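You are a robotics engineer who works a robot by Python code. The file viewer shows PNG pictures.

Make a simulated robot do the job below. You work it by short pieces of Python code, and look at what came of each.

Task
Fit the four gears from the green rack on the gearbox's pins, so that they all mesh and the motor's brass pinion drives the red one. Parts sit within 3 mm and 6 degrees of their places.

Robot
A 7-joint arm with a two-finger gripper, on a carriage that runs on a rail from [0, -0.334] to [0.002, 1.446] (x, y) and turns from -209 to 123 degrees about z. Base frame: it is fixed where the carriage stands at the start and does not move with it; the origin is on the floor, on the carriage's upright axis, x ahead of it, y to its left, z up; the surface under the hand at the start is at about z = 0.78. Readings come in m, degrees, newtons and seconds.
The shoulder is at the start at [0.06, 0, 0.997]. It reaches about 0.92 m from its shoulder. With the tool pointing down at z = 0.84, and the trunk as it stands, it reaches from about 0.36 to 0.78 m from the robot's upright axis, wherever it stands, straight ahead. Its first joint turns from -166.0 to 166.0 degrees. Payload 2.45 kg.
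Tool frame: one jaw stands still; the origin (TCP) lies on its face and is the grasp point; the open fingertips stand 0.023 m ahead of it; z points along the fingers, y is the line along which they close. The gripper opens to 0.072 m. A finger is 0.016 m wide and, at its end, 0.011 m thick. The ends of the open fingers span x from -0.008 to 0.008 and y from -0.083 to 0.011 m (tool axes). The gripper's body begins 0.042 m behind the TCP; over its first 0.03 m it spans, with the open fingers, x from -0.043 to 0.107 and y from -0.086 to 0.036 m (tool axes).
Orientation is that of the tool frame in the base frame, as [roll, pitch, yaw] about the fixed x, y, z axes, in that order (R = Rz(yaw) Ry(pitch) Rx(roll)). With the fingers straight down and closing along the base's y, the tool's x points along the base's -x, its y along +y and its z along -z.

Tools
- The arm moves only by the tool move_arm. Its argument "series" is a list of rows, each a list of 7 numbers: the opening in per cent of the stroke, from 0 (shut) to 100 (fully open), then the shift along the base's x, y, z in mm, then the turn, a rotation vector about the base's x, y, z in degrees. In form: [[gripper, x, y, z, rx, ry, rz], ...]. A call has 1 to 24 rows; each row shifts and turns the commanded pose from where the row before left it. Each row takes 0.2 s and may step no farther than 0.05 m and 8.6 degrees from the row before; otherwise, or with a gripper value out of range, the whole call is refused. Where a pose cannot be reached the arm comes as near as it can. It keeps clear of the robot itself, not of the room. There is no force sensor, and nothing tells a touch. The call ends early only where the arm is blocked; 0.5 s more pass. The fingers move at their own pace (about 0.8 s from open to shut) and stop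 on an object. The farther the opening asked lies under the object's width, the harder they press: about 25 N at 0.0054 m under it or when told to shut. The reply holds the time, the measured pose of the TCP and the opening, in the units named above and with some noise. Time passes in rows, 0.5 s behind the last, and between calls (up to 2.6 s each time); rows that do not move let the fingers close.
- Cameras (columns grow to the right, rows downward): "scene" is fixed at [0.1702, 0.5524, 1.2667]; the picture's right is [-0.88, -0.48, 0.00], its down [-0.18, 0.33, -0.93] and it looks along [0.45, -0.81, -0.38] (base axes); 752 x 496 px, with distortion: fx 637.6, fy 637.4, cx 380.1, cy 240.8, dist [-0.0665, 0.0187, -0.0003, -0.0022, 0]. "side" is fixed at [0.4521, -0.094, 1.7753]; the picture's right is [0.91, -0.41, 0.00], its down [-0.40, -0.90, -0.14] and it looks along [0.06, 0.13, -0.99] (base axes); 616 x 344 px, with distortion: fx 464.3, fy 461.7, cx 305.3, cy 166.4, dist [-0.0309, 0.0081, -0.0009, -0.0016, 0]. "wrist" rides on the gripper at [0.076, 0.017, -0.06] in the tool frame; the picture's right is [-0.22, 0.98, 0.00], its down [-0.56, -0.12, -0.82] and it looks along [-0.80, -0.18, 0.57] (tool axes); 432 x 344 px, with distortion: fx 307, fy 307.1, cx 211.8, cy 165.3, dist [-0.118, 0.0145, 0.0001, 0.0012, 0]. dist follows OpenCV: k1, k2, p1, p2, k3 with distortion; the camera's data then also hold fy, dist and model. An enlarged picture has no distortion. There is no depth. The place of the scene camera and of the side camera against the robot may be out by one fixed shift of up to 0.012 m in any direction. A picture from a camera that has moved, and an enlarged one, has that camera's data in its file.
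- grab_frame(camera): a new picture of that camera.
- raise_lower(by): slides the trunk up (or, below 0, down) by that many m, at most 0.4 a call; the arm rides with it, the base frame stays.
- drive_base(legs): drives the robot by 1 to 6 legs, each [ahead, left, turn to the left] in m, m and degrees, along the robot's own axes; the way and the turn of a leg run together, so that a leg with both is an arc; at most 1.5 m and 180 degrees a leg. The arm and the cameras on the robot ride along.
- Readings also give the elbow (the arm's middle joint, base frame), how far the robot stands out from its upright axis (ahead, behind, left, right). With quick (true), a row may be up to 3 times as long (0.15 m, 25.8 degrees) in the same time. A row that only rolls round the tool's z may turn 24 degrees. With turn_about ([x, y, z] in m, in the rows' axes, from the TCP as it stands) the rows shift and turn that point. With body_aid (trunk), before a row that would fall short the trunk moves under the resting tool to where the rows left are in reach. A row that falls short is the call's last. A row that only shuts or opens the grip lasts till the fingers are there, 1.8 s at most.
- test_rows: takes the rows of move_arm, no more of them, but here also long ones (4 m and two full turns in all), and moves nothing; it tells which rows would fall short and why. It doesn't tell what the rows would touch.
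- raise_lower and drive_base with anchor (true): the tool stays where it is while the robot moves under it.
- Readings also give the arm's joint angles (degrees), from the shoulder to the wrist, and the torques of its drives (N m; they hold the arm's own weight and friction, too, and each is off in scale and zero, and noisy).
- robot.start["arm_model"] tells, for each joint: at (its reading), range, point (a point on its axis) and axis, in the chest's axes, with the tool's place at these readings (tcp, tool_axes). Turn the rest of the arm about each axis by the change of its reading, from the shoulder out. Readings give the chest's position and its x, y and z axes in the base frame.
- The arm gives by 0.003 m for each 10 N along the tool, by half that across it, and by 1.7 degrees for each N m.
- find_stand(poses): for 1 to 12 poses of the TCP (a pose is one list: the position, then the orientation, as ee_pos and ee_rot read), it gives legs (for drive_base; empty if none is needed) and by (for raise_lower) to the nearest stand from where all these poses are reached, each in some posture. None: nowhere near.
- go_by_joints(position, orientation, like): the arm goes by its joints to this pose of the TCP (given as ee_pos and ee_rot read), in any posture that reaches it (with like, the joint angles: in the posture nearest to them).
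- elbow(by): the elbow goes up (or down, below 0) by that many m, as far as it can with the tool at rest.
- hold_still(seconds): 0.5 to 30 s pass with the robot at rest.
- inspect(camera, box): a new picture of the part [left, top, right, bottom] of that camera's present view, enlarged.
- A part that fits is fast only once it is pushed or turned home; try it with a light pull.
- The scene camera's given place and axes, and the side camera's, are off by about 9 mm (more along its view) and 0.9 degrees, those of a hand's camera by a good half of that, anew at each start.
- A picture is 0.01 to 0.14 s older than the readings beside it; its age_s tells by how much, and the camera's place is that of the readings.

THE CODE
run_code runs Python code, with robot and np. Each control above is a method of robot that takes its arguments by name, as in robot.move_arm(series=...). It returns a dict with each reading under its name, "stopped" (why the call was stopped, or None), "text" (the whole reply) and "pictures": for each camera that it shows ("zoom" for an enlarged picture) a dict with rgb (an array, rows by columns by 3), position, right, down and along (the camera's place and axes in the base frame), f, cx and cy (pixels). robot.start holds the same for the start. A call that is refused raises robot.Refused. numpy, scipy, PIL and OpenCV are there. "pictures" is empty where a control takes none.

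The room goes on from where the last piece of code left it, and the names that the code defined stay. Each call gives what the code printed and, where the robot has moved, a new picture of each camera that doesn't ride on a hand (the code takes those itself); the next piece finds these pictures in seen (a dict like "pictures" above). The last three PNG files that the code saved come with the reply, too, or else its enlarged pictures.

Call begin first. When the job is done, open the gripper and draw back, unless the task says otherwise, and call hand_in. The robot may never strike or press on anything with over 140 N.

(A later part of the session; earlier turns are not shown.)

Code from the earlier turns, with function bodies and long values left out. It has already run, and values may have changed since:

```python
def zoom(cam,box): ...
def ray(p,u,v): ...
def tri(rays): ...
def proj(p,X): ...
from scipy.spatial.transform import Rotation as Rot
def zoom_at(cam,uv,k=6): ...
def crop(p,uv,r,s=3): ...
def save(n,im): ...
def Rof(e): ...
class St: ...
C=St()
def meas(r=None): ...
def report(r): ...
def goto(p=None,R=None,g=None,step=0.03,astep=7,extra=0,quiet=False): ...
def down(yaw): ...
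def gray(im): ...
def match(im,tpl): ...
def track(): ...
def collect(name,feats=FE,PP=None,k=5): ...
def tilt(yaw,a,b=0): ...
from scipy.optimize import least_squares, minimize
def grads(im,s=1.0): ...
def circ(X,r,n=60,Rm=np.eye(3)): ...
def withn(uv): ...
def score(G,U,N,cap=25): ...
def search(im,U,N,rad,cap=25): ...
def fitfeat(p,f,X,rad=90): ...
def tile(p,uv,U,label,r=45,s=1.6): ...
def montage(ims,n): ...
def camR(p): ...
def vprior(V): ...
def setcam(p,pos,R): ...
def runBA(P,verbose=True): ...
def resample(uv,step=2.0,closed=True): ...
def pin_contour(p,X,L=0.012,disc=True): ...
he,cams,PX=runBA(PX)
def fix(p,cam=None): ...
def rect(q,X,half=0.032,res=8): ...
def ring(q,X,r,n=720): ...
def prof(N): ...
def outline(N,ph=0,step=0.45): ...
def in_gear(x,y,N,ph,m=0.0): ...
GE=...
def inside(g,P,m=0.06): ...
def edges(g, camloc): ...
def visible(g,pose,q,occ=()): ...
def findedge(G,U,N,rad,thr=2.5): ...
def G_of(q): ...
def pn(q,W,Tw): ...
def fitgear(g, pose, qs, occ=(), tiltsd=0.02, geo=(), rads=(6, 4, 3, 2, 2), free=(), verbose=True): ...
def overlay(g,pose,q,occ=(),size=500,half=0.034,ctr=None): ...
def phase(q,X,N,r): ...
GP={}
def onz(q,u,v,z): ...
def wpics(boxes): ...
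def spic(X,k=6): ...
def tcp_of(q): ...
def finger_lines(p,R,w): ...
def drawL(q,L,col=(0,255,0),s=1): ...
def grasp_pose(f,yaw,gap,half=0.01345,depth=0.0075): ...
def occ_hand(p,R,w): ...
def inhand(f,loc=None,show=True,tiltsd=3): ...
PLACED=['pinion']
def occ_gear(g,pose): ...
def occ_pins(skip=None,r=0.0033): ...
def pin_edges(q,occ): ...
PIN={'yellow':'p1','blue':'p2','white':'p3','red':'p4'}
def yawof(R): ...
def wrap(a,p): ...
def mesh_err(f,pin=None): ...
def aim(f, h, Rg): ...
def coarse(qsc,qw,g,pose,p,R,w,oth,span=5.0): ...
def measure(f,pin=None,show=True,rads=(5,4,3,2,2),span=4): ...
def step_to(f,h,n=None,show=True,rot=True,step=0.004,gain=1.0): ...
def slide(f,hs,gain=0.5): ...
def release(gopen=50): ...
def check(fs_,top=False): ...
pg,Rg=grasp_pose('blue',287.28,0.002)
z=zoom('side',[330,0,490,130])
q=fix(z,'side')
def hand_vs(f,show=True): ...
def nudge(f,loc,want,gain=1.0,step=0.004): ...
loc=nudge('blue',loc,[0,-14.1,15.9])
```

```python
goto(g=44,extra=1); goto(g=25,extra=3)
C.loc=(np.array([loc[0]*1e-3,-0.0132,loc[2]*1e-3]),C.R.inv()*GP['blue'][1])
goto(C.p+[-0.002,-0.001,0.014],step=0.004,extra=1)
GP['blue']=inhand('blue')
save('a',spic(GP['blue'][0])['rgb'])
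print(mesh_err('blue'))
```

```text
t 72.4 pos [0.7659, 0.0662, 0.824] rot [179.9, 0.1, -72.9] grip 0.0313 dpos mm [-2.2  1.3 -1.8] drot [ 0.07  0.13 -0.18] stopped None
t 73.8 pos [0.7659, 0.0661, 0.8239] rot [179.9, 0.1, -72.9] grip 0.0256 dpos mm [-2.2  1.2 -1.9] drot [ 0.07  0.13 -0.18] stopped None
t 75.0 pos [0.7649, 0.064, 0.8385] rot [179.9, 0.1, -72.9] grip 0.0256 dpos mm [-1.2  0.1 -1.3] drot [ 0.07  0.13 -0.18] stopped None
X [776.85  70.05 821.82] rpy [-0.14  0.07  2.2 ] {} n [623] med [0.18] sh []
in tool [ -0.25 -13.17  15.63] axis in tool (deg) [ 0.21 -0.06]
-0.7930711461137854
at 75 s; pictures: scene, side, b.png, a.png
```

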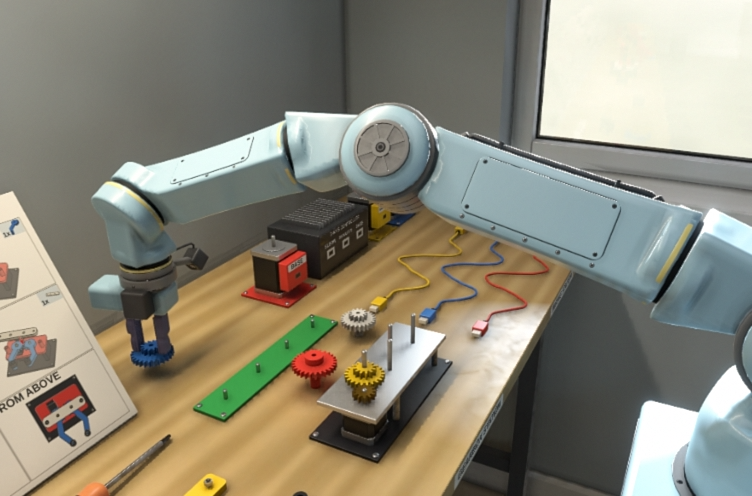

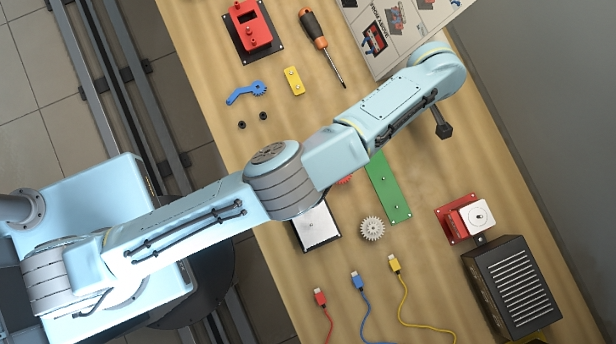

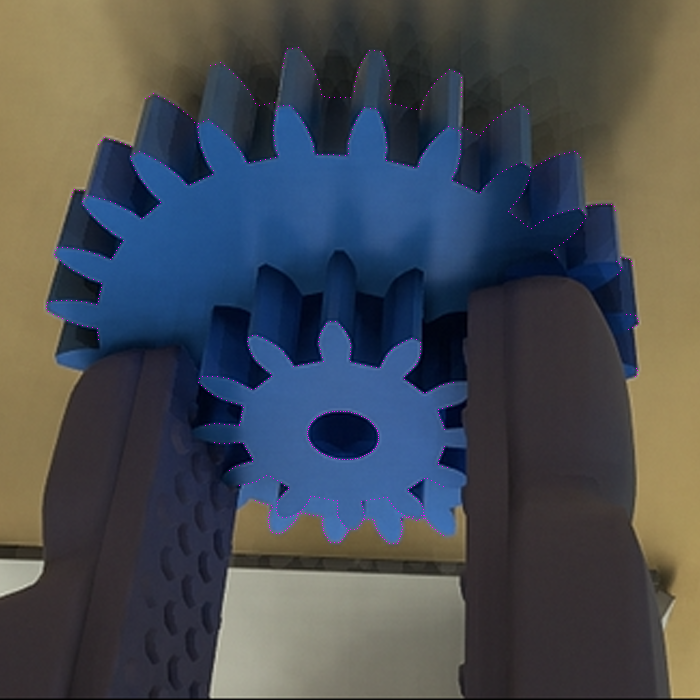

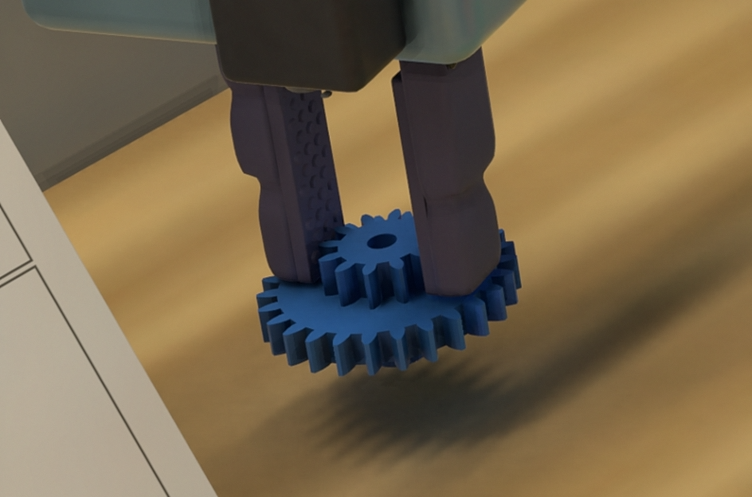

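```python
goto(C.p+[-0.035,-0.03,0.07],step=0.02)
goto([0.60,-0.01,0.96],step=0.03)
C.off=np.zeros(3)
Rg=Rot.from_euler('z',yawof(GP['blue'][1])-mesh_err('blue')-360/26,degrees=True)
pa,Ra=aim('blue',0.042+0.009,Rg)
goto([pa[0],pa[1],0.96],Ra,step=0.025)
goto(pa,Ra,step=0.012,extra=2)
_=measure('blue',span=5)
```

```text
t 76.5 pos [0.7286, 0.0335, 0.9098] rot [179.9, 0.1, -72.9] grip 0.0256 dpos mm [-2.5 -0.4 -0. ] drot [ 0.07  0.13 -0.18] stopped None
t 77.9 pos [0.5964, -0.0092, 0.9597] rot [179.9, 0.1, -72.9] grip 0.0256 dpos mm [-3.6  0.8 -0.3] drot [ 0.07  0.13 -0.18] stopped None
t 79.5 pos [0.4541, -0.0176, 0.957] rot [-180.0, 0.2, -86.1] grip 0.0256 dpos mm [ 0.   0.1 -3. ] drot [-0.01 -0.06 -0.07] stopped None
t 80.6 pos [0.4535, -0.0164, 0.922] rot [179.9, 0.2, -86.0] grip 0.0256 dpos mm [-0.6  1.3 -2.1] drot [-0.02  0.04  0.03] stopped None
blue bottom-pin xy [-1.4   2.45] top-pin xy [-1.4   2.42] bottom over pin top 6.16 over plate 48.34 lean [-0.   -0.06] mesh err 0.18
   off [-1.42  2.34 -2.66] loc [ -0.27 -13.17  15.65] ax [0.26 0.02] coarse [-1.4  2.5 -2.7] 0.85 0.86 fit [(639, 0.16), (83, 0.11), (147, 0.08), (608, 0.21)]
at 81 s; pictures: scene, side, a.png
```

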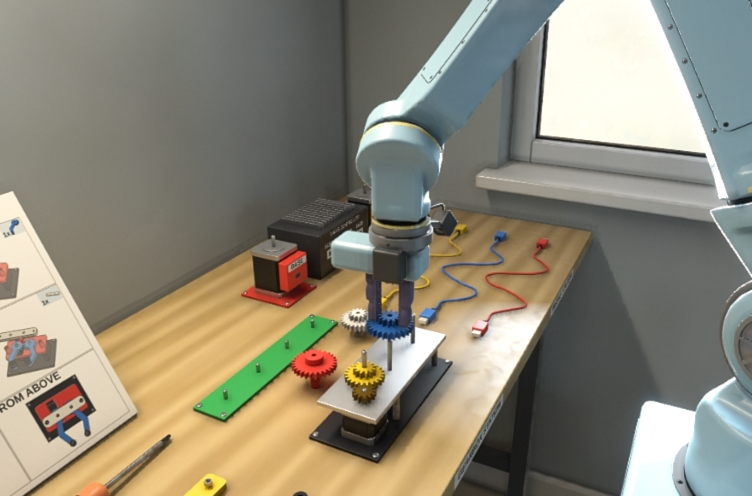

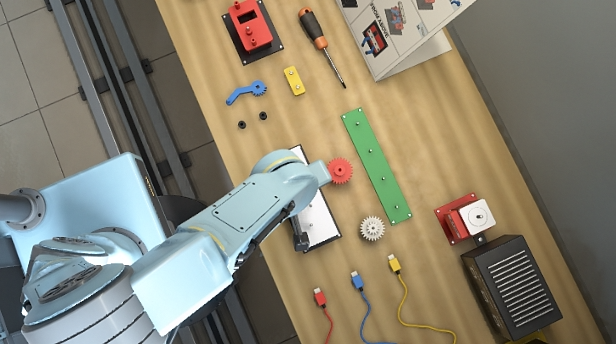

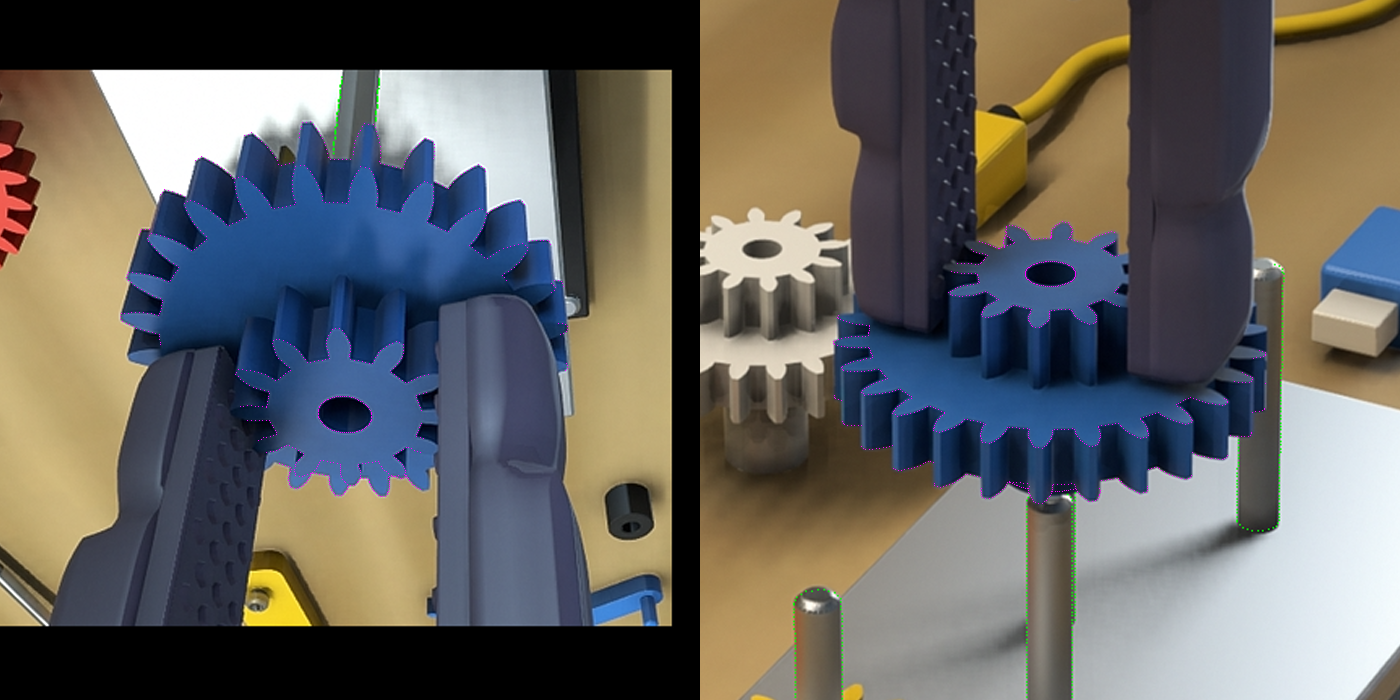

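```python
def align(f,h=0.042+0.003,tol=0.5,n=5):
    for i in range(n):
        pose,bot=step_to(f,h,rot=(i==0),gain=0.85)
        e=np.linalg.norm((bot-PX[PIN[f]])[:2])*1e3
        if e<tol: return True
    return False
print(align('blue'))
```

```text
t 81.3 pos [0.4544, -0.0177, 0.9202] rot [-180.0, 0.2, -86.1] grip 0.0256 dpos mm [-0.9  2.  -0.6] drot [ 0.05 -0.06  0.1 ] stopped None
blue bottom-pin xy [-0.05 -0.17] top-pin xy [-0.   -0.21] bottom over pin top 3.4 over plate 45.59 lean [ 0.1  -0.09] mesh err 0.01
   off [-1.19  1.76 -2.03] loc [ -0.28 -13.18  15.66] ax [ 0.21 -0.  ] coarse [ 0.3 -0.6  0.6] 0.85 0.9 fit [(651, 0.17), (117, 0.14), (178, 0.22), (618, 0.19)]
True
at 81 s; pictures: scene, side, a.png
```

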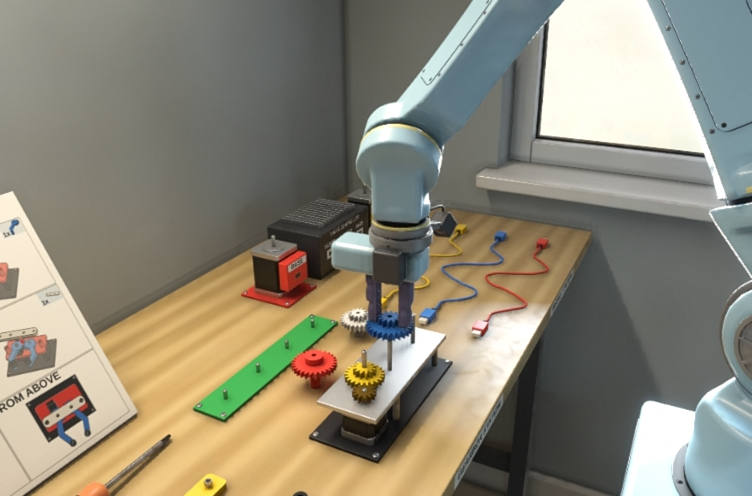

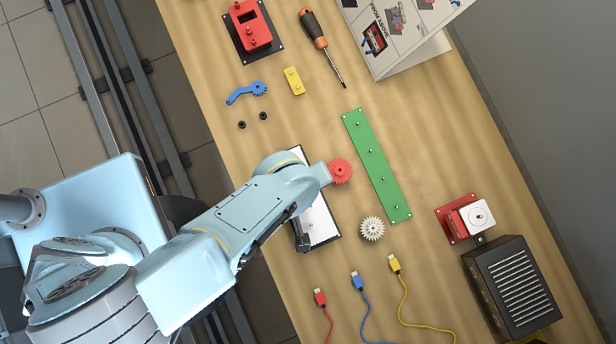

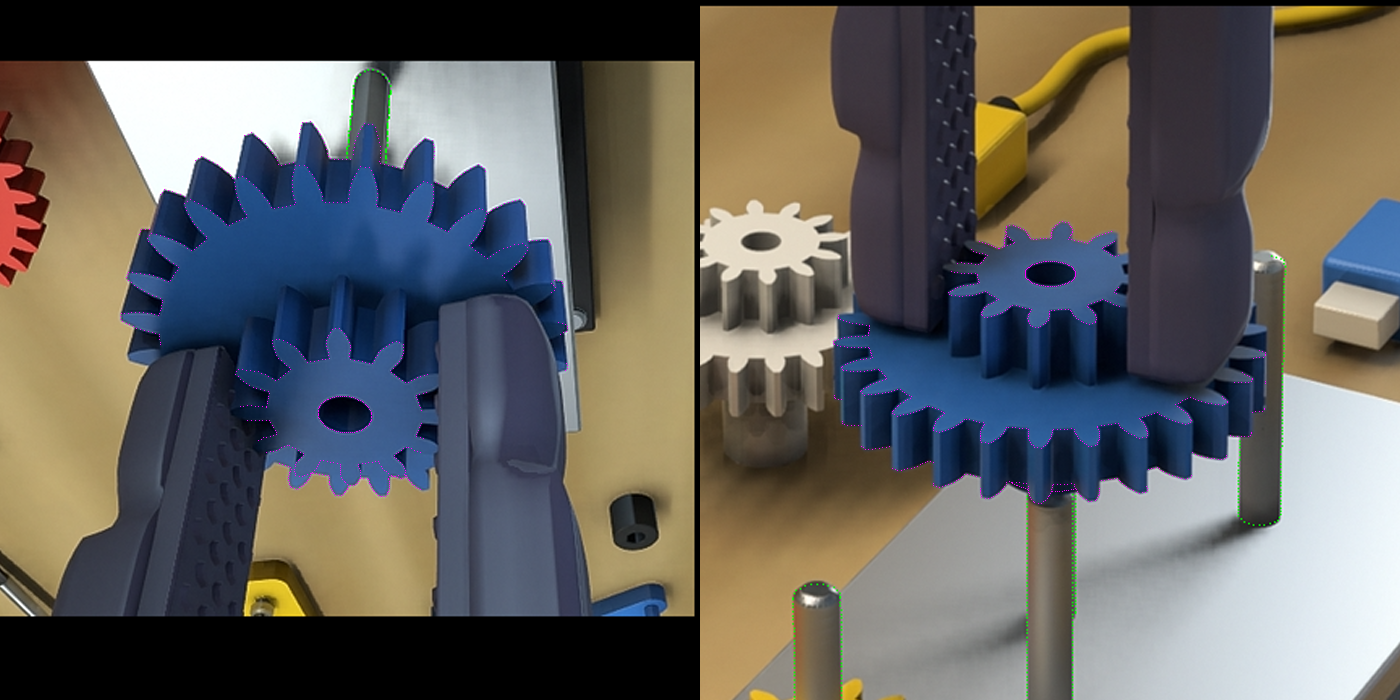

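```python
print(slide('blue',[0.0425,0.039,0.032,0.024,0.017,0.0115]))
```

```text
t 82.0 pos [0.4541, -0.0186, 0.9163] rot [-180.0, 0.2, -86.0] grip 0.0256 dpos mm [-1.2  1.1 -1.4] drot [ 0.05 -0.06  0.2 ] stopped None
blue bottom-pin xy [-0.48 -0.79] top-pin xy [-0.45 -0.84] bottom over pin top 0.83 over plate 43.02 lean [ 0.06 -0.11] mesh err 0.03
   off [-1.66  1.04 -1.54] loc [ -0.27 -13.16  15.65] ax [0.23 0.04] coarse [-0.4 -0.8  0.5] 0.86 0.97 fit [(630, 0.16), (122, 0.13), (166, 0.21), (622, 0.19)]
t 82.7 pos [0.4542, -0.0177, 0.9115] rot [-180.0, 0.3, -86.1] grip 0.0256 dpos mm [-1.4  1.6 -2.2] drot [ 0.15 -0.05  0.1 ] stopped None
blue bottom-pin xy [-0.33 -0.26] top-pin xy [-0.32 -0.32] bottom over pin top -4.03 over plate 38.15 lean [ 0.01 -0.1 ] mesh err -0.0
   off [-1.83  1.14 -2.37] loc [ -0.3  -13.2   15.68] ax [0.22 0.02] coarse [-0.1  0.1 -0.9] 0.86 0.96 fit [(642, 0.16), (113, 0.11), (158, 0.15), (630, 0.22)]
t 83.7 pos [0.4537, -0.018, 0.9072] rot [-180.0, 0.3, -86.0] grip 0.0256 dpos mm [-2.   1.1 -0.3] drot [ 0.15 -0.05  0.2 ] stopped None
blue bottom-pin xy [-0.31 -0.26] top-pin xy [-0.31 -0.33] bottom over pin top -9.15 over plate 33.04 lean [ 0.01 -0.16] mesh err 0.06
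   off [-1.96  0.97 -1.32] loc [ -0.3  -13.19  15.69] ax [0.2  0.01] coarse [-0.1 -0.2  1. ] 0.86 0.98 fit [(654, 0.17), (111, 0.12), (145, 0.13), (630, 0.22)]
t 84.8 pos [0.4542, -0.0189, 0.8972] rot [-180.0, 0.3, -86.1] grip 0.0256 dpos mm [-1.7  0.1 -1.3] drot [ 0.15 -0.05  0.1 ] stopped None
blue bottom-pin xy [-0.02 -0.37] top-pin xy [-0.02 -0.46] bottom over pin top -17.78 over plate 24.41 lean [ 0.01 -0.19] mesh err 0.03
   off [-1.82  0.65 -0.84] loc [ -0.35 -13.21  15.74] ax [ 0.18 -0.07] coarse [ 0.2 -0.3  0.4] 0.86 0.99 fit [(650, 0.17), (134, 0.19), (107, 0.1), (640, 0.22)]
t 85.8 pos [0.4545, -0.0186, 0.8899] rot [-179.9, 0.3, -86.0] grip 0.0256 dpos mm [-1.4  0.2 -1.2] drot [ 0.16 -0.15  0.2 ] stopped None
blue bottom-pin xy [-0.25 -0.13] top-pin xy [-0.28 -0.25] bottom over pin top -25.24 over plate 16.95 lean [-0.07 -0.24] mesh err 0.16
   off [-2.13  0.63 -0.93] loc [ -0.35 -13.21  15.73] ax [ 0.24 -0.02] coarse [-0.3 -0.  -0.1] 0.85 1.0 fit [(648, 0.16), (219, 0.3), (98, 0.09), (628, 0.22)]
t 86.5 pos [0.4536, -0.0189, 0.8849] rot [180.0, 0.2, -85.9] grip 0.0256 dpos mm [-2.4 -0.1 -0.7] drot [ 0.05 -0.06  0.3 ] stopped None
blue bottom-pin xy [ 0.08 -0.35] top-pin xy [ 0.09 -0.44] bottom over pin top -31.1 over plate 11.09 lean [ 0.   -0.19] mesh err 0.25
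   off [-1.82  0.4  -1.36] loc [ -0.31 -13.18  15.69] ax [ 0.23 -0.06] coarse [ 0.3 -0.3 -0.4] 0.84 0.96 fit [(630, 0.14), (288, 0.2), (106, 0.09), (554, 0.17)]
True
at 87 s; pictures: scene, side, a.png
```

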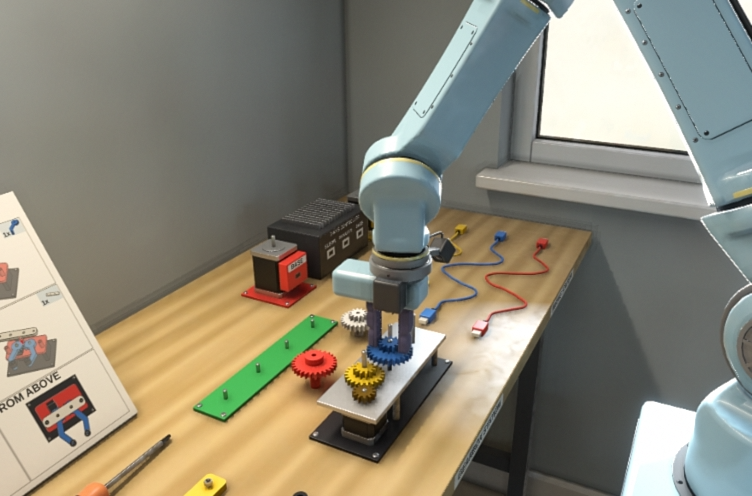

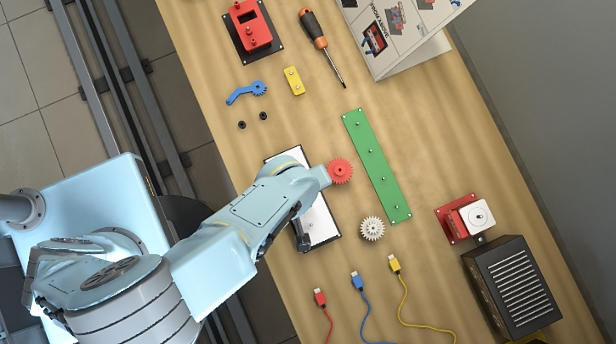

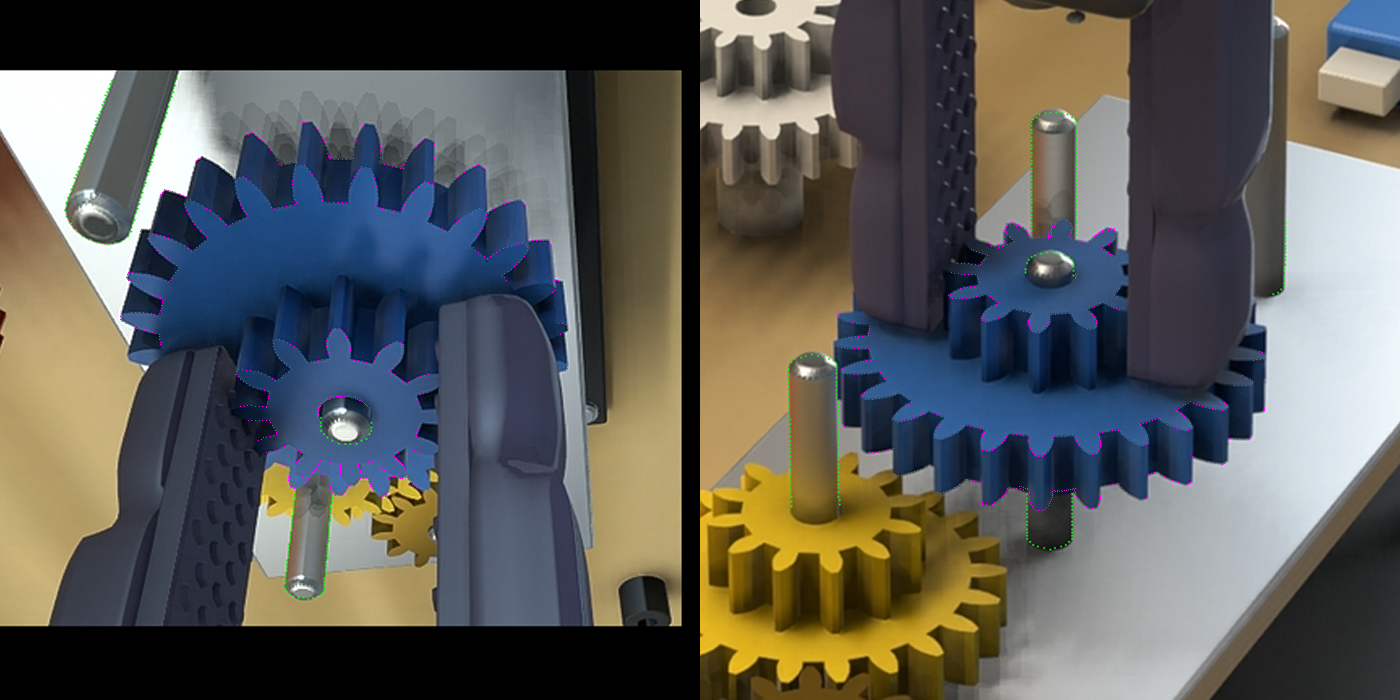

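```python
print(slide('blue',[0.007,0.0035,0.0005]))
```

```text
t 87.2 pos [0.4545, -0.0187, 0.8817] rot [-180.0, 0.3, -86.1] grip 0.0256 dpos mm [-1.5 -0.1  0.1] drot [ 0.15 -0.05  0.1 ] stopped None
blue bottom-pin xy [ 0.   -0.33] top-pin xy [ 0.01 -0.38] bottom over pin top -34.96 over plate 7.23 lean [ 0.  -0.1] mesh err 0.12
   off [-1.91  0.3  -1.07] loc [ -0.37 -13.23  15.76] ax [ 0.19 -0.05] coarse [-0.  -0.1  0.1] 0.84 0.87 fit [(591, 0.14), (350, 0.2), (108, 0.05), (520, 0.18)]
t 87.9 pos [0.4545, -0.0175, 0.8771] rot [179.9, 0.4, -86.0] grip 0.0256 dpos mm [-1.5  0.9 -0.7] drot [0.24 0.05 0.2 ] stopped None
blue bottom-pin xy [ 0.05 -0.3 ] top-pin xy [ 0.05 -0.41] bottom over pin top -39.72 over plate 2.47 lean [ 0.01 -0.22] mesh err 0.13
   off [-1.88  0.03 -2.06] loc [ -0.39 -13.25  15.8 ] ax [ 0.19 -0.05] coarse [ 0.  -0.1 -1. ] 0.84 0.8 fit [(572, 0.14), (363, 0.16), (106, 0.18), (560, 0.19)]
t 88.4 pos [0.4546, -0.0193, 0.8751] rot [179.9, 0.3, -86.1] grip 0.0256 dpos mm [-1.3 -1.  -0.8] drot [0.14 0.05 0.1 ] stopped None
blue bottom-pin xy [ 0.1  -0.25] top-pin xy [ 0.16 -0.31] bottom over pin top -41.43 over plate 0.75 lean [ 0.1  -0.12] mesh err 0.1
   off [-1.7   0.06 -1.83] loc [ -0.36 -13.21  15.76] ax [ 0.17 -0.02] coarse [0.1 0.1 0.3] 0.83 0.81 fit [(577, 0.15), (381, 0.16), (102, 0.19), (515, 0.18)]
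True
at 88 s; pictures: scene, side, a.png
```

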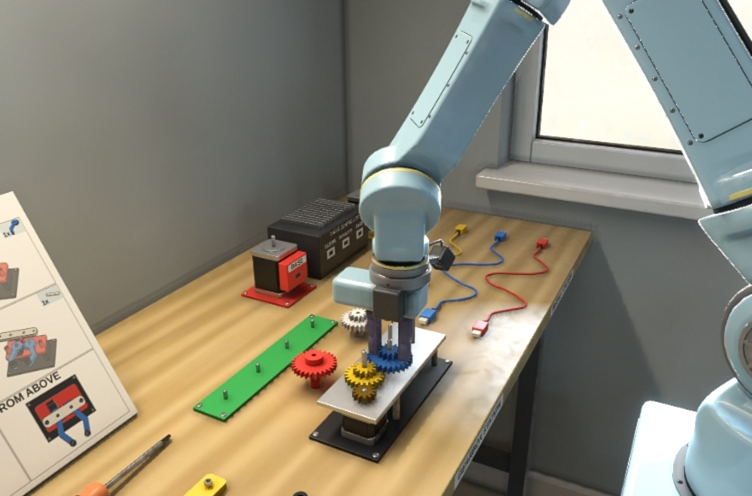

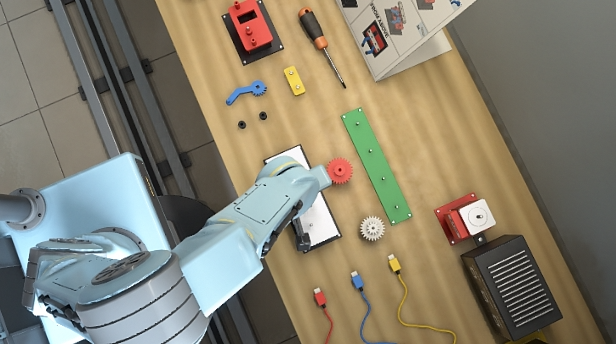

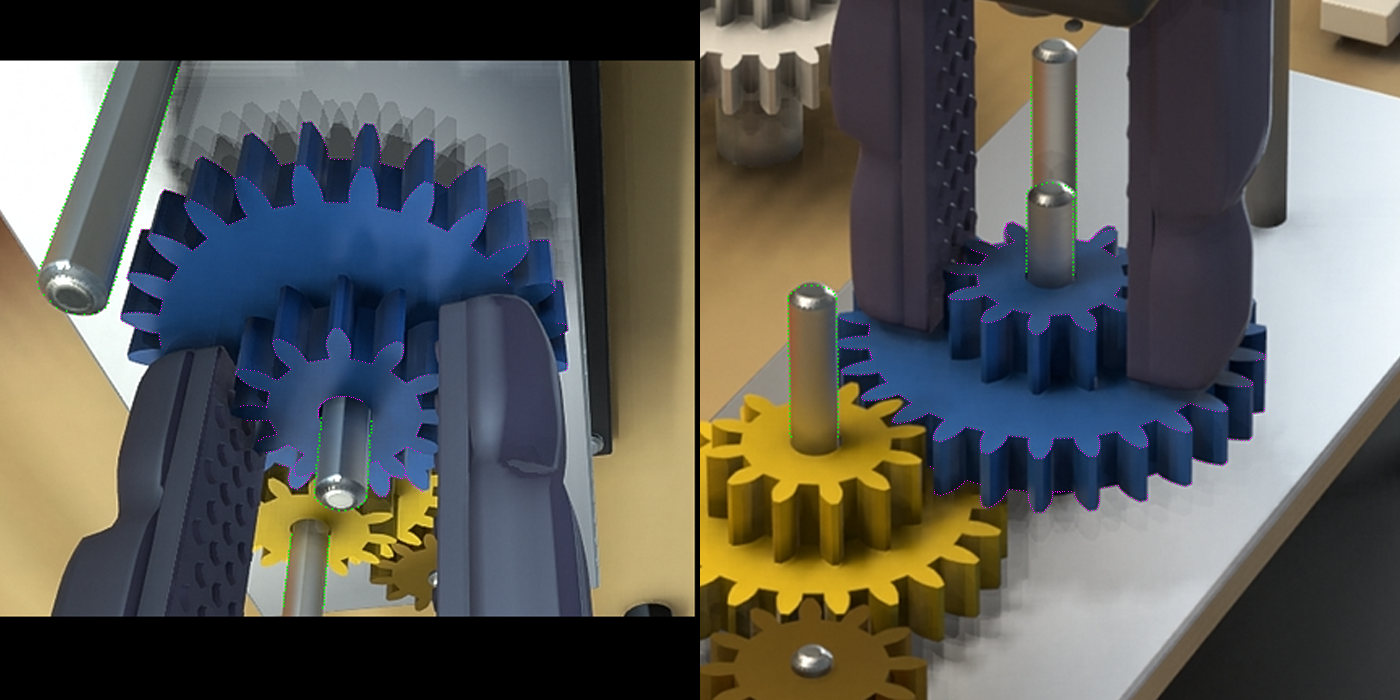

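```python
release()
PLACED.append('blue')
pg,Rg=grasp_pose('white',259.58,0.0025)
goto([0.53,-0.10,0.94],Rg,g=58)
goto([pg[0],pg[1],0.92],Rg)
check(['pinion','yellow','blue'])
import shutil;shutil.copy('a.png','b.png')
C.off=np.zeros(3)
goto(pg+[0,0,0.022],Rg,step=0.015,extra=1)
loc=hand_vs('white')
```

```text
t 89.4 pos [0.4555, -0.0177, 0.8734] rot [179.8, 0.2, -86.2] grip 0.0358 dpos mm [-0.4  0.6 -2.5] drot [0.04 0.14 0.01] stopped None
t 90.0 pos [0.4545, -0.0189, 0.8755] rot [179.9, 0.1, -86.3] grip 0.0358 dpos mm [ 1.1 -0.5 -0.4] drot [-0.06  0.03 -0.1 ] stopped None
t 91.2 pos [0.452, -0.0195, 0.9239] rot [-179.9, 0.0, -86.2] grip 0.0358 dpos mm [-1.4 -1.1 -2. ] drot [-0.14 -0.17  0.  ] stopped None
t 92.6 pos [0.5278, -0.1013, 0.9373] rot [-179.9, 0.0, -100.5] grip 0.0417 dpos mm [-2.2 -1.3 -2.7] drot [-0.02 -0.1  -0.08] stopped None
t 93.4 pos [0.5656, -0.1383, 0.9209] rot [-179.9, 0.0, -100.4] grip 0.0417 dpos mm [-1.   0.9  0.9] drot [-0.02 -0.1   0.02] stopped None
pinion rel pin [0.03 0.02] top z 840.23 over plate 2.73 rpy [0.02 0.   0.13] mesh None
yellow rel pin [-0.15 -0.09] top z 849.38 over plate 0.88 rpy [ 0.01  0.06 -5.44] mesh 0.35
blue rel pin [0.24 0.12] top z 858.34 over plate 0.84 rpy [ 0.05  0.06 -9.52] mesh 1.19
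t 94.8 pos [0.5642, -0.141, 0.8514] rot [-179.9, 0.0, -100.4] grip 0.0417 dpos mm [-2.4 -1.8 -3. ] drot [-0.02 -0.1   0.02] stopped None
tcp vis [ 564.48 -139.49  851.01] off [-2.13 -0.27 -3.41] gear top in tool [ -0.66 -18.01  34.08] coarse 0.79 med 0.17 n 855
at 95 s; pictures: scene, side, b.png, a.png
```

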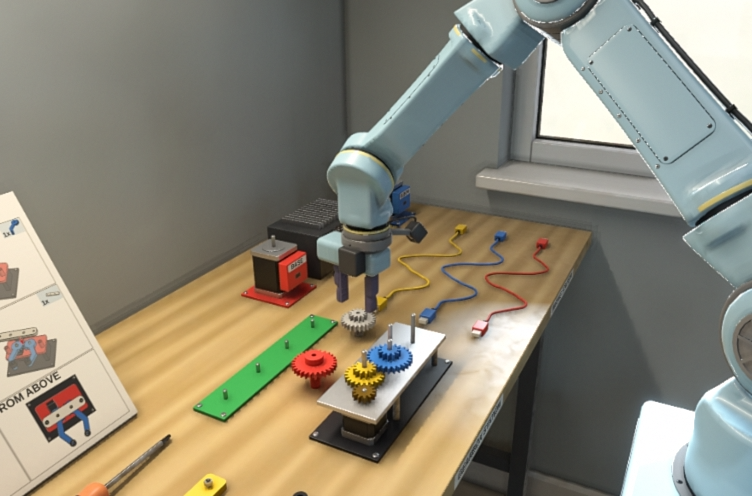

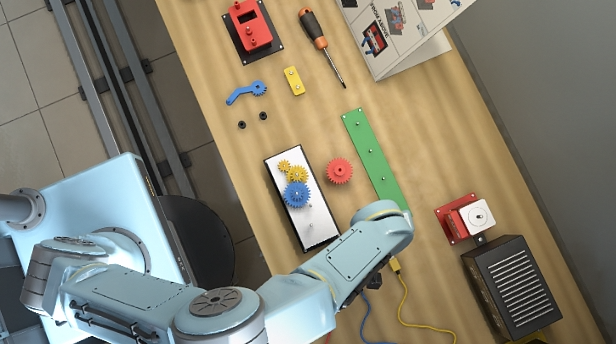

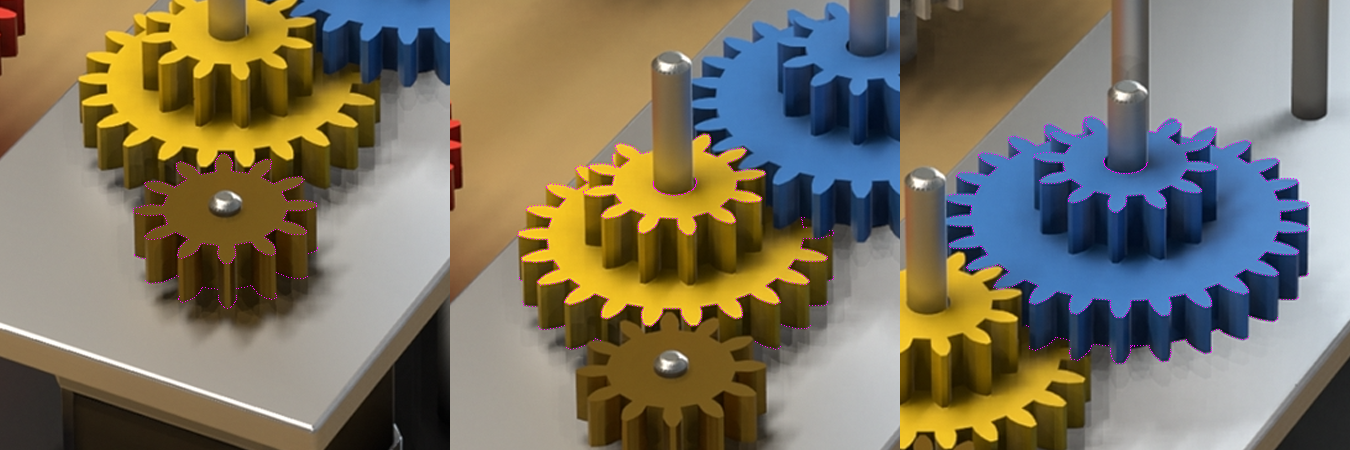

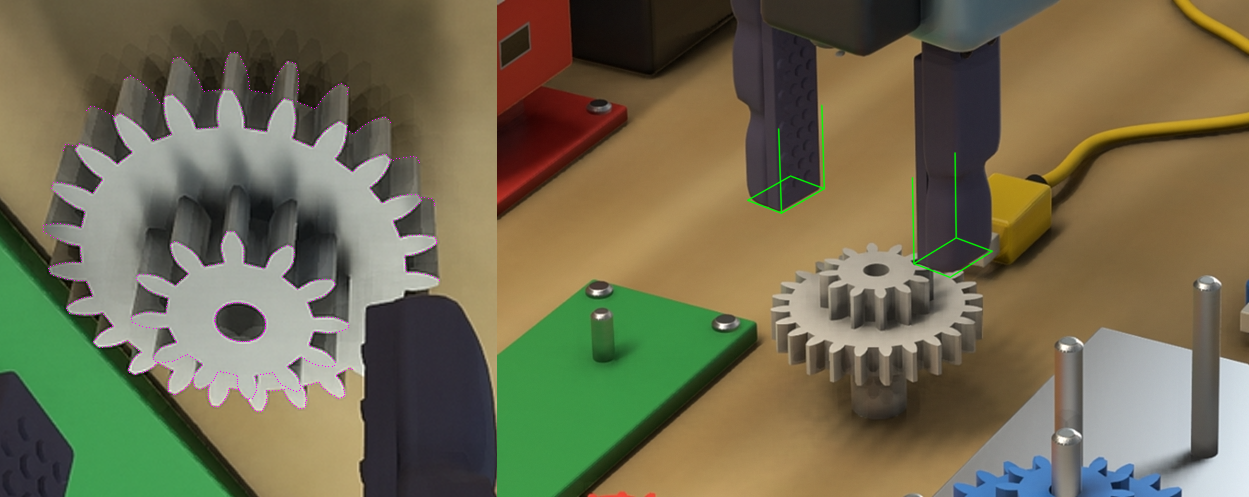

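```python
loc=nudge('white',loc,[0,-16,26])
loc=nudge('white',loc,[0,-15.8,19])
loc=nudge('white',loc,[0,-14.6,16.3])
```

```text
t 95.8 pos [0.567, -0.1397, 0.8454] rot [-179.9, 0.0, -100.4] grip 0.0417 dpos mm [-1.7 -0.8 -0.9] drot [-0.02 -0.1   0.02] stopped None
tcp vis [ 566.95 -138.2   844.56] off [-1.75  0.74 -1.78] gear top in tool [  1.06 -15.72  27.68] coarse 0.81 med 0.18 n 813
t 96.7 pos [0.5682, -0.1393, 0.8361] rot [-179.9, -0.1, -100.4] grip 0.0417 dpos mm [-0.2  0.7 -1.6] drot [-0.12 -0.08  0.02] stopped None
tcp vis [ 567.37 -138.73  835.17] off [-1.07  1.24 -2.49] gear top in tool [  0.63 -15.28  18.26] coarse 0.8 med 0.15 n 768
t 97.2 pos [0.5683, -0.1408, 0.8341] rot [-179.9, -0.1, -100.4] grip 0.0417 dpos mm [-0.7 -0.1 -1.6] drot [-0.12 -0.08  0.02] stopped None
tcp vis [ 567.72 -139.65  834.26] off [-1.26  1.06 -1.44] gear top in tool [ -0.22 -14.75  17.36] coarse 0.82 med 0.17 n 756
at 97 s; pictures: scene, side, a.png
```

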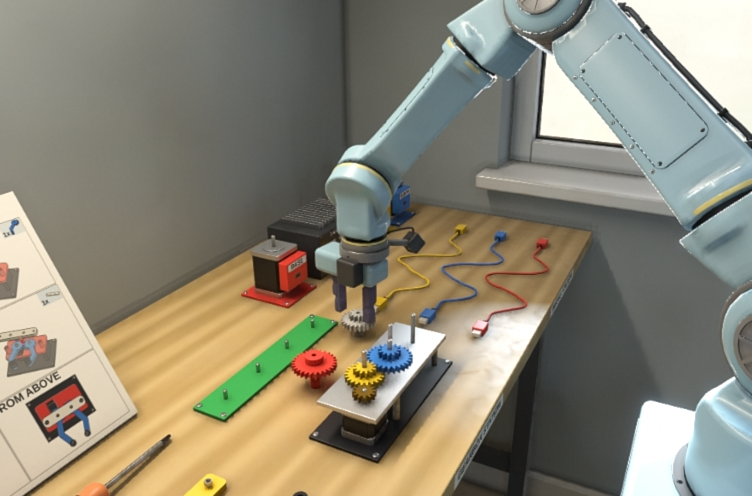

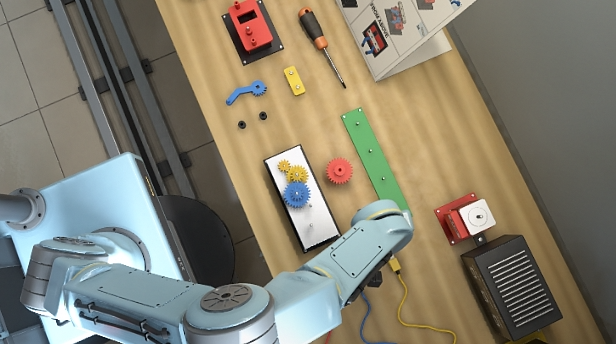

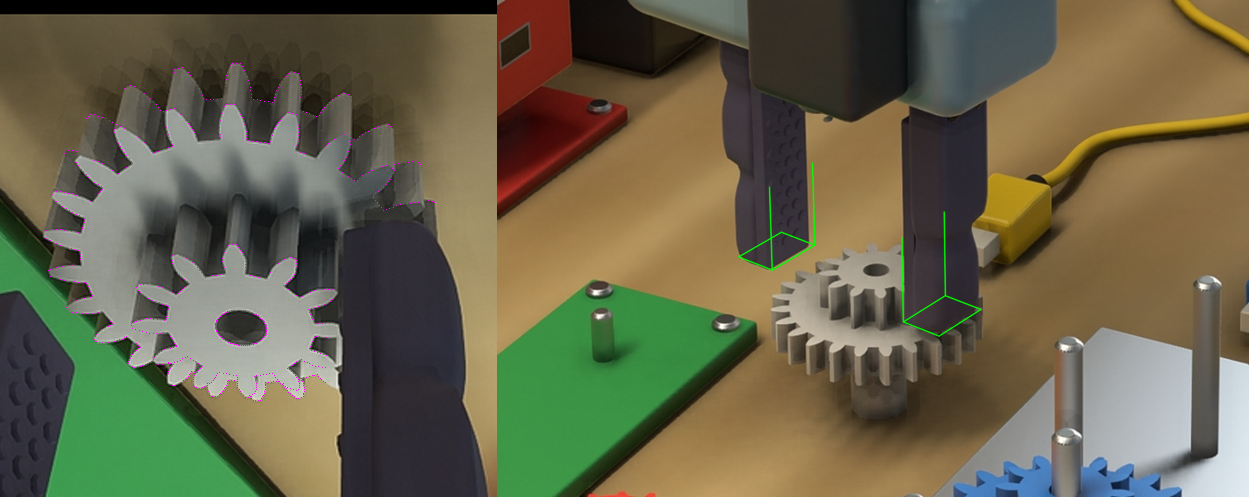

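```python
loc=nudge('white',loc,[0,-13.9,16.0])
```

```text
t 97.7 pos [0.5672, -0.1383, 0.833] rot [-179.9, 0.0, -100.4] grip 0.0417 dpos mm [-2.7  2.3 -1.3] drot [-0.02 -0.1   0.02] stopped None
tcp vis [ 567.74 -139.73  832.11] off [-2.12  0.91 -2.23] gear top in tool [ -0.28 -14.74  15.19] coarse 0.81 med 0.15 n 718
at 98 s; pictures: scene, side, a.png
```

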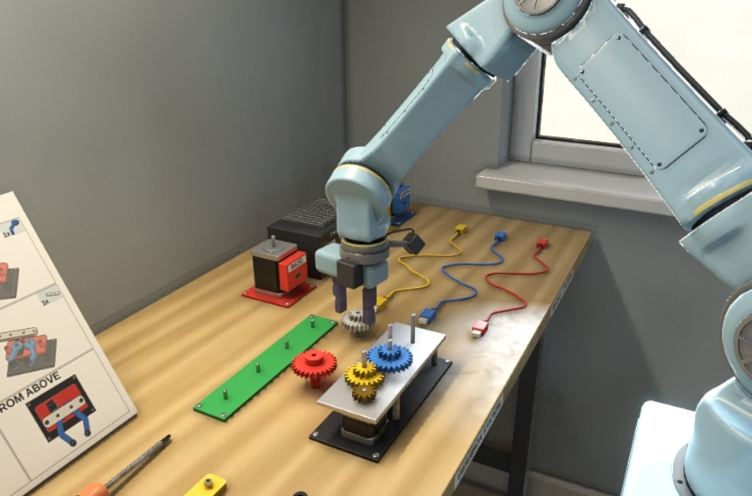

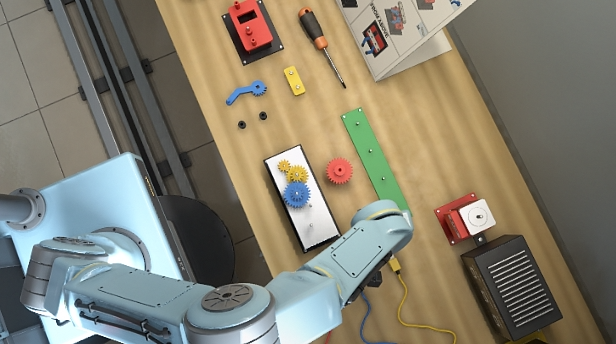

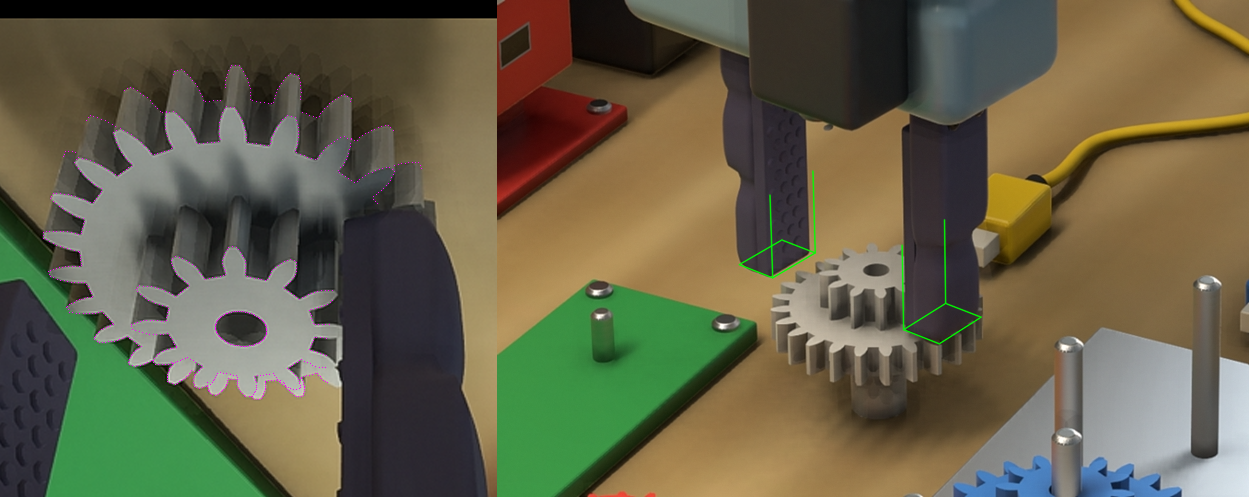

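```python
loc=nudge('white',loc,[0,-13.9,15.8])
if loc[1]>-14.4:
    goto(g=44,extra=1); goto(g=25,extra=3)
    C.loc=(np.array([loc[0]*1e-3,-0.0132,loc[2]*1e-3]),C.R.inv()*GP['white'][1])
    goto(C.p+[0,0,0.014],step=0.004,extra=1)
    GP['white']=inhand('white')
    save('a',spic(GP['white'][0])['rgb'])
    print(mesh_err('white'))
```

```text
t 98.2 pos [0.5696, -0.1394, 0.832] rot [-179.9, 0.0, -100.4] grip 0.0417 dpos mm [-1.1  1.1 -3. ] drot [-0.02 -0.1   0.02] stopped None
tcp vis [ 568.6  -139.12  832.12] off [-2.14  1.4  -2.83] gear top in tool [  0.49 -13.99  15.21] coarse 0.82 med 0.15 n 744
t 99.0 pos [0.5699, -0.1406, 0.833] rot [-179.9, 0.0, -100.4] grip 0.0314 dpos mm [-0.8 -0.1 -2. ] drot [-0.02 -0.1   0.02] stopped None
t 100.4 pos [0.5699, -0.1405, 0.833] rot [-179.9, 0.0, -100.4] grip 0.0261 dpos mm [-0.8  0.  -2. ] drot [-0.02 -0.1   0.02] stopped None
t 101.5 pos [0.5678, -0.1405, 0.8501] rot [-179.8, 0.0, -100.4] grip 0.0261 dpos mm [-2.9  0.   1.1] drot [-0.04 -0.2   0.02] stopped None
X [ 581.63 -141.49  830.48] rpy [-0.    0.03  4.85] {} n [618] med [0.15] sh []
in tool [-1.000e-02 -1.323e+01  1.565e+01] axis in tool (deg) [0.01 0.08]
-0.74382954264685
at 102 s; pictures: scene, side, b.png, a.png
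```

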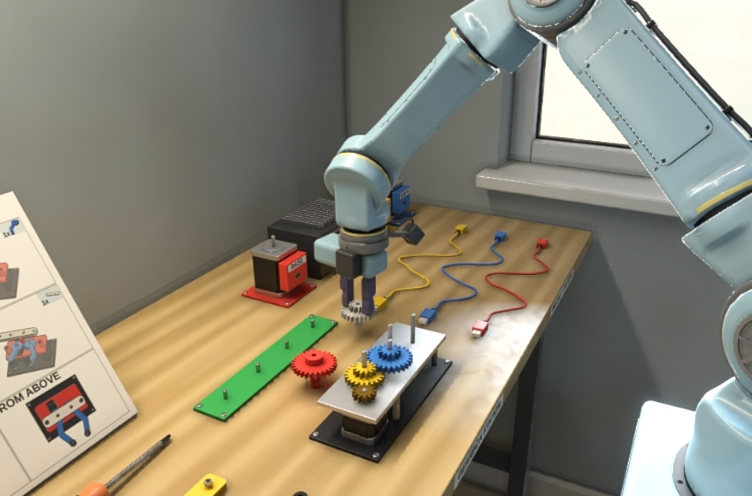

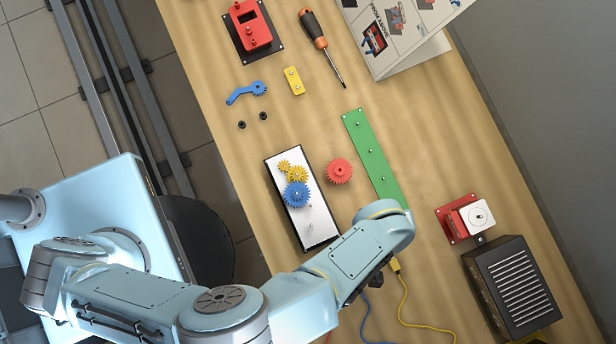

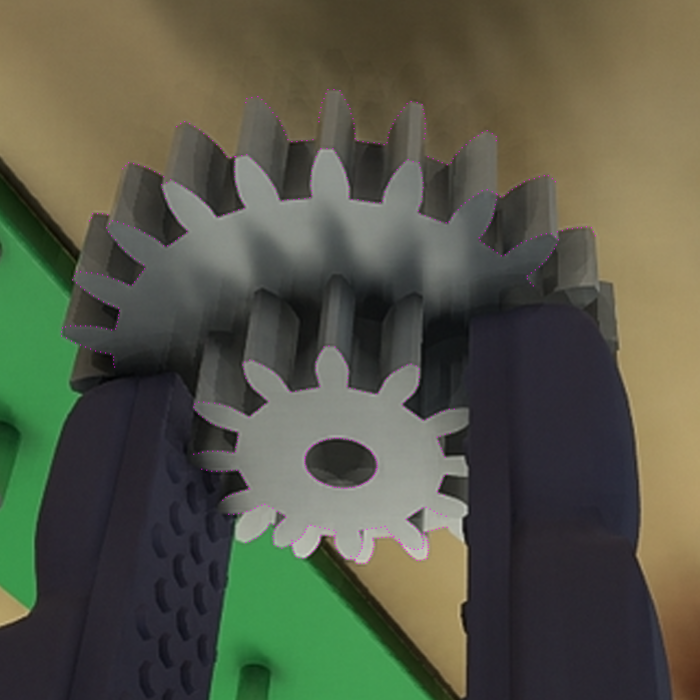

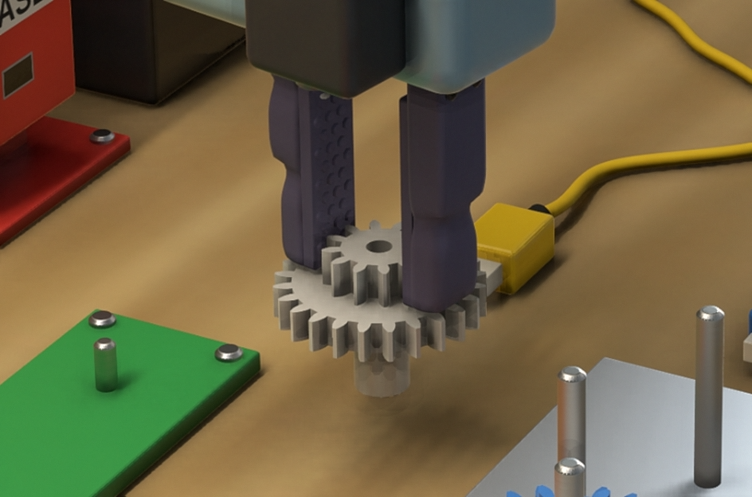

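```python
goto([C.p[0],C.p[1],0.97],step=0.02)
C.off=np.array([-1.5,1,-1.5])*1e-3
Rg=Rot.from_euler('z',yawof(GP['white'][1])-mesh_err('white')+15,degrees=True)
pa,Ra=aim('white',0.042+0.010,Rg)
goto([pa[0],pa[1],0.97],Ra,step=0.025)
goto(pa,Ra,step=0.012,extra=2)
_=measure('white',span=5)
```

```text
t 103.4 pos [0.5704, -0.1408, 0.9695] rot [-179.9, 0.0, -100.4] grip 0.0261 dpos mm [-0.3 -0.3 -0.5] drot [-0.02 -0.1   0.02] stopped None
t 105.1 pos [0.4691, -0.0516, 0.9687] rot [-179.8, 0.0, -84.7] grip 0.0261 dpos mm [-2.2 -0.4 -1.3] drot [ 0.   -0.12 -0.08] stopped None
t 106.3 pos [0.4702, -0.0509, 0.9349] rot [-179.8, 0.0, -84.7] grip 0.0261 dpos mm [-1.1  0.3 -0.7] drot [ 0.   -0.12 -0.08] stopped None
white bottom-pin xy [-0.99 -0.14] top-pin xy [-1.05 -0.17] bottom over pin top 9.63 over plate 51.58 lean [-0.1  -0.04] mesh err -0.08
   off [-2.58  0.83 -1.95] loc [-1.000e-02 -1.324e+01  1.565e+01] ax [0.05 0.07] coarse [-1.1 -0.2 -0.5] 0.74 0.89 fit [(619, 0.14), (101, 0.12), (208, 0.12), (556, 0.17)]
at 106 s; pictures: scene, side, a.png
```

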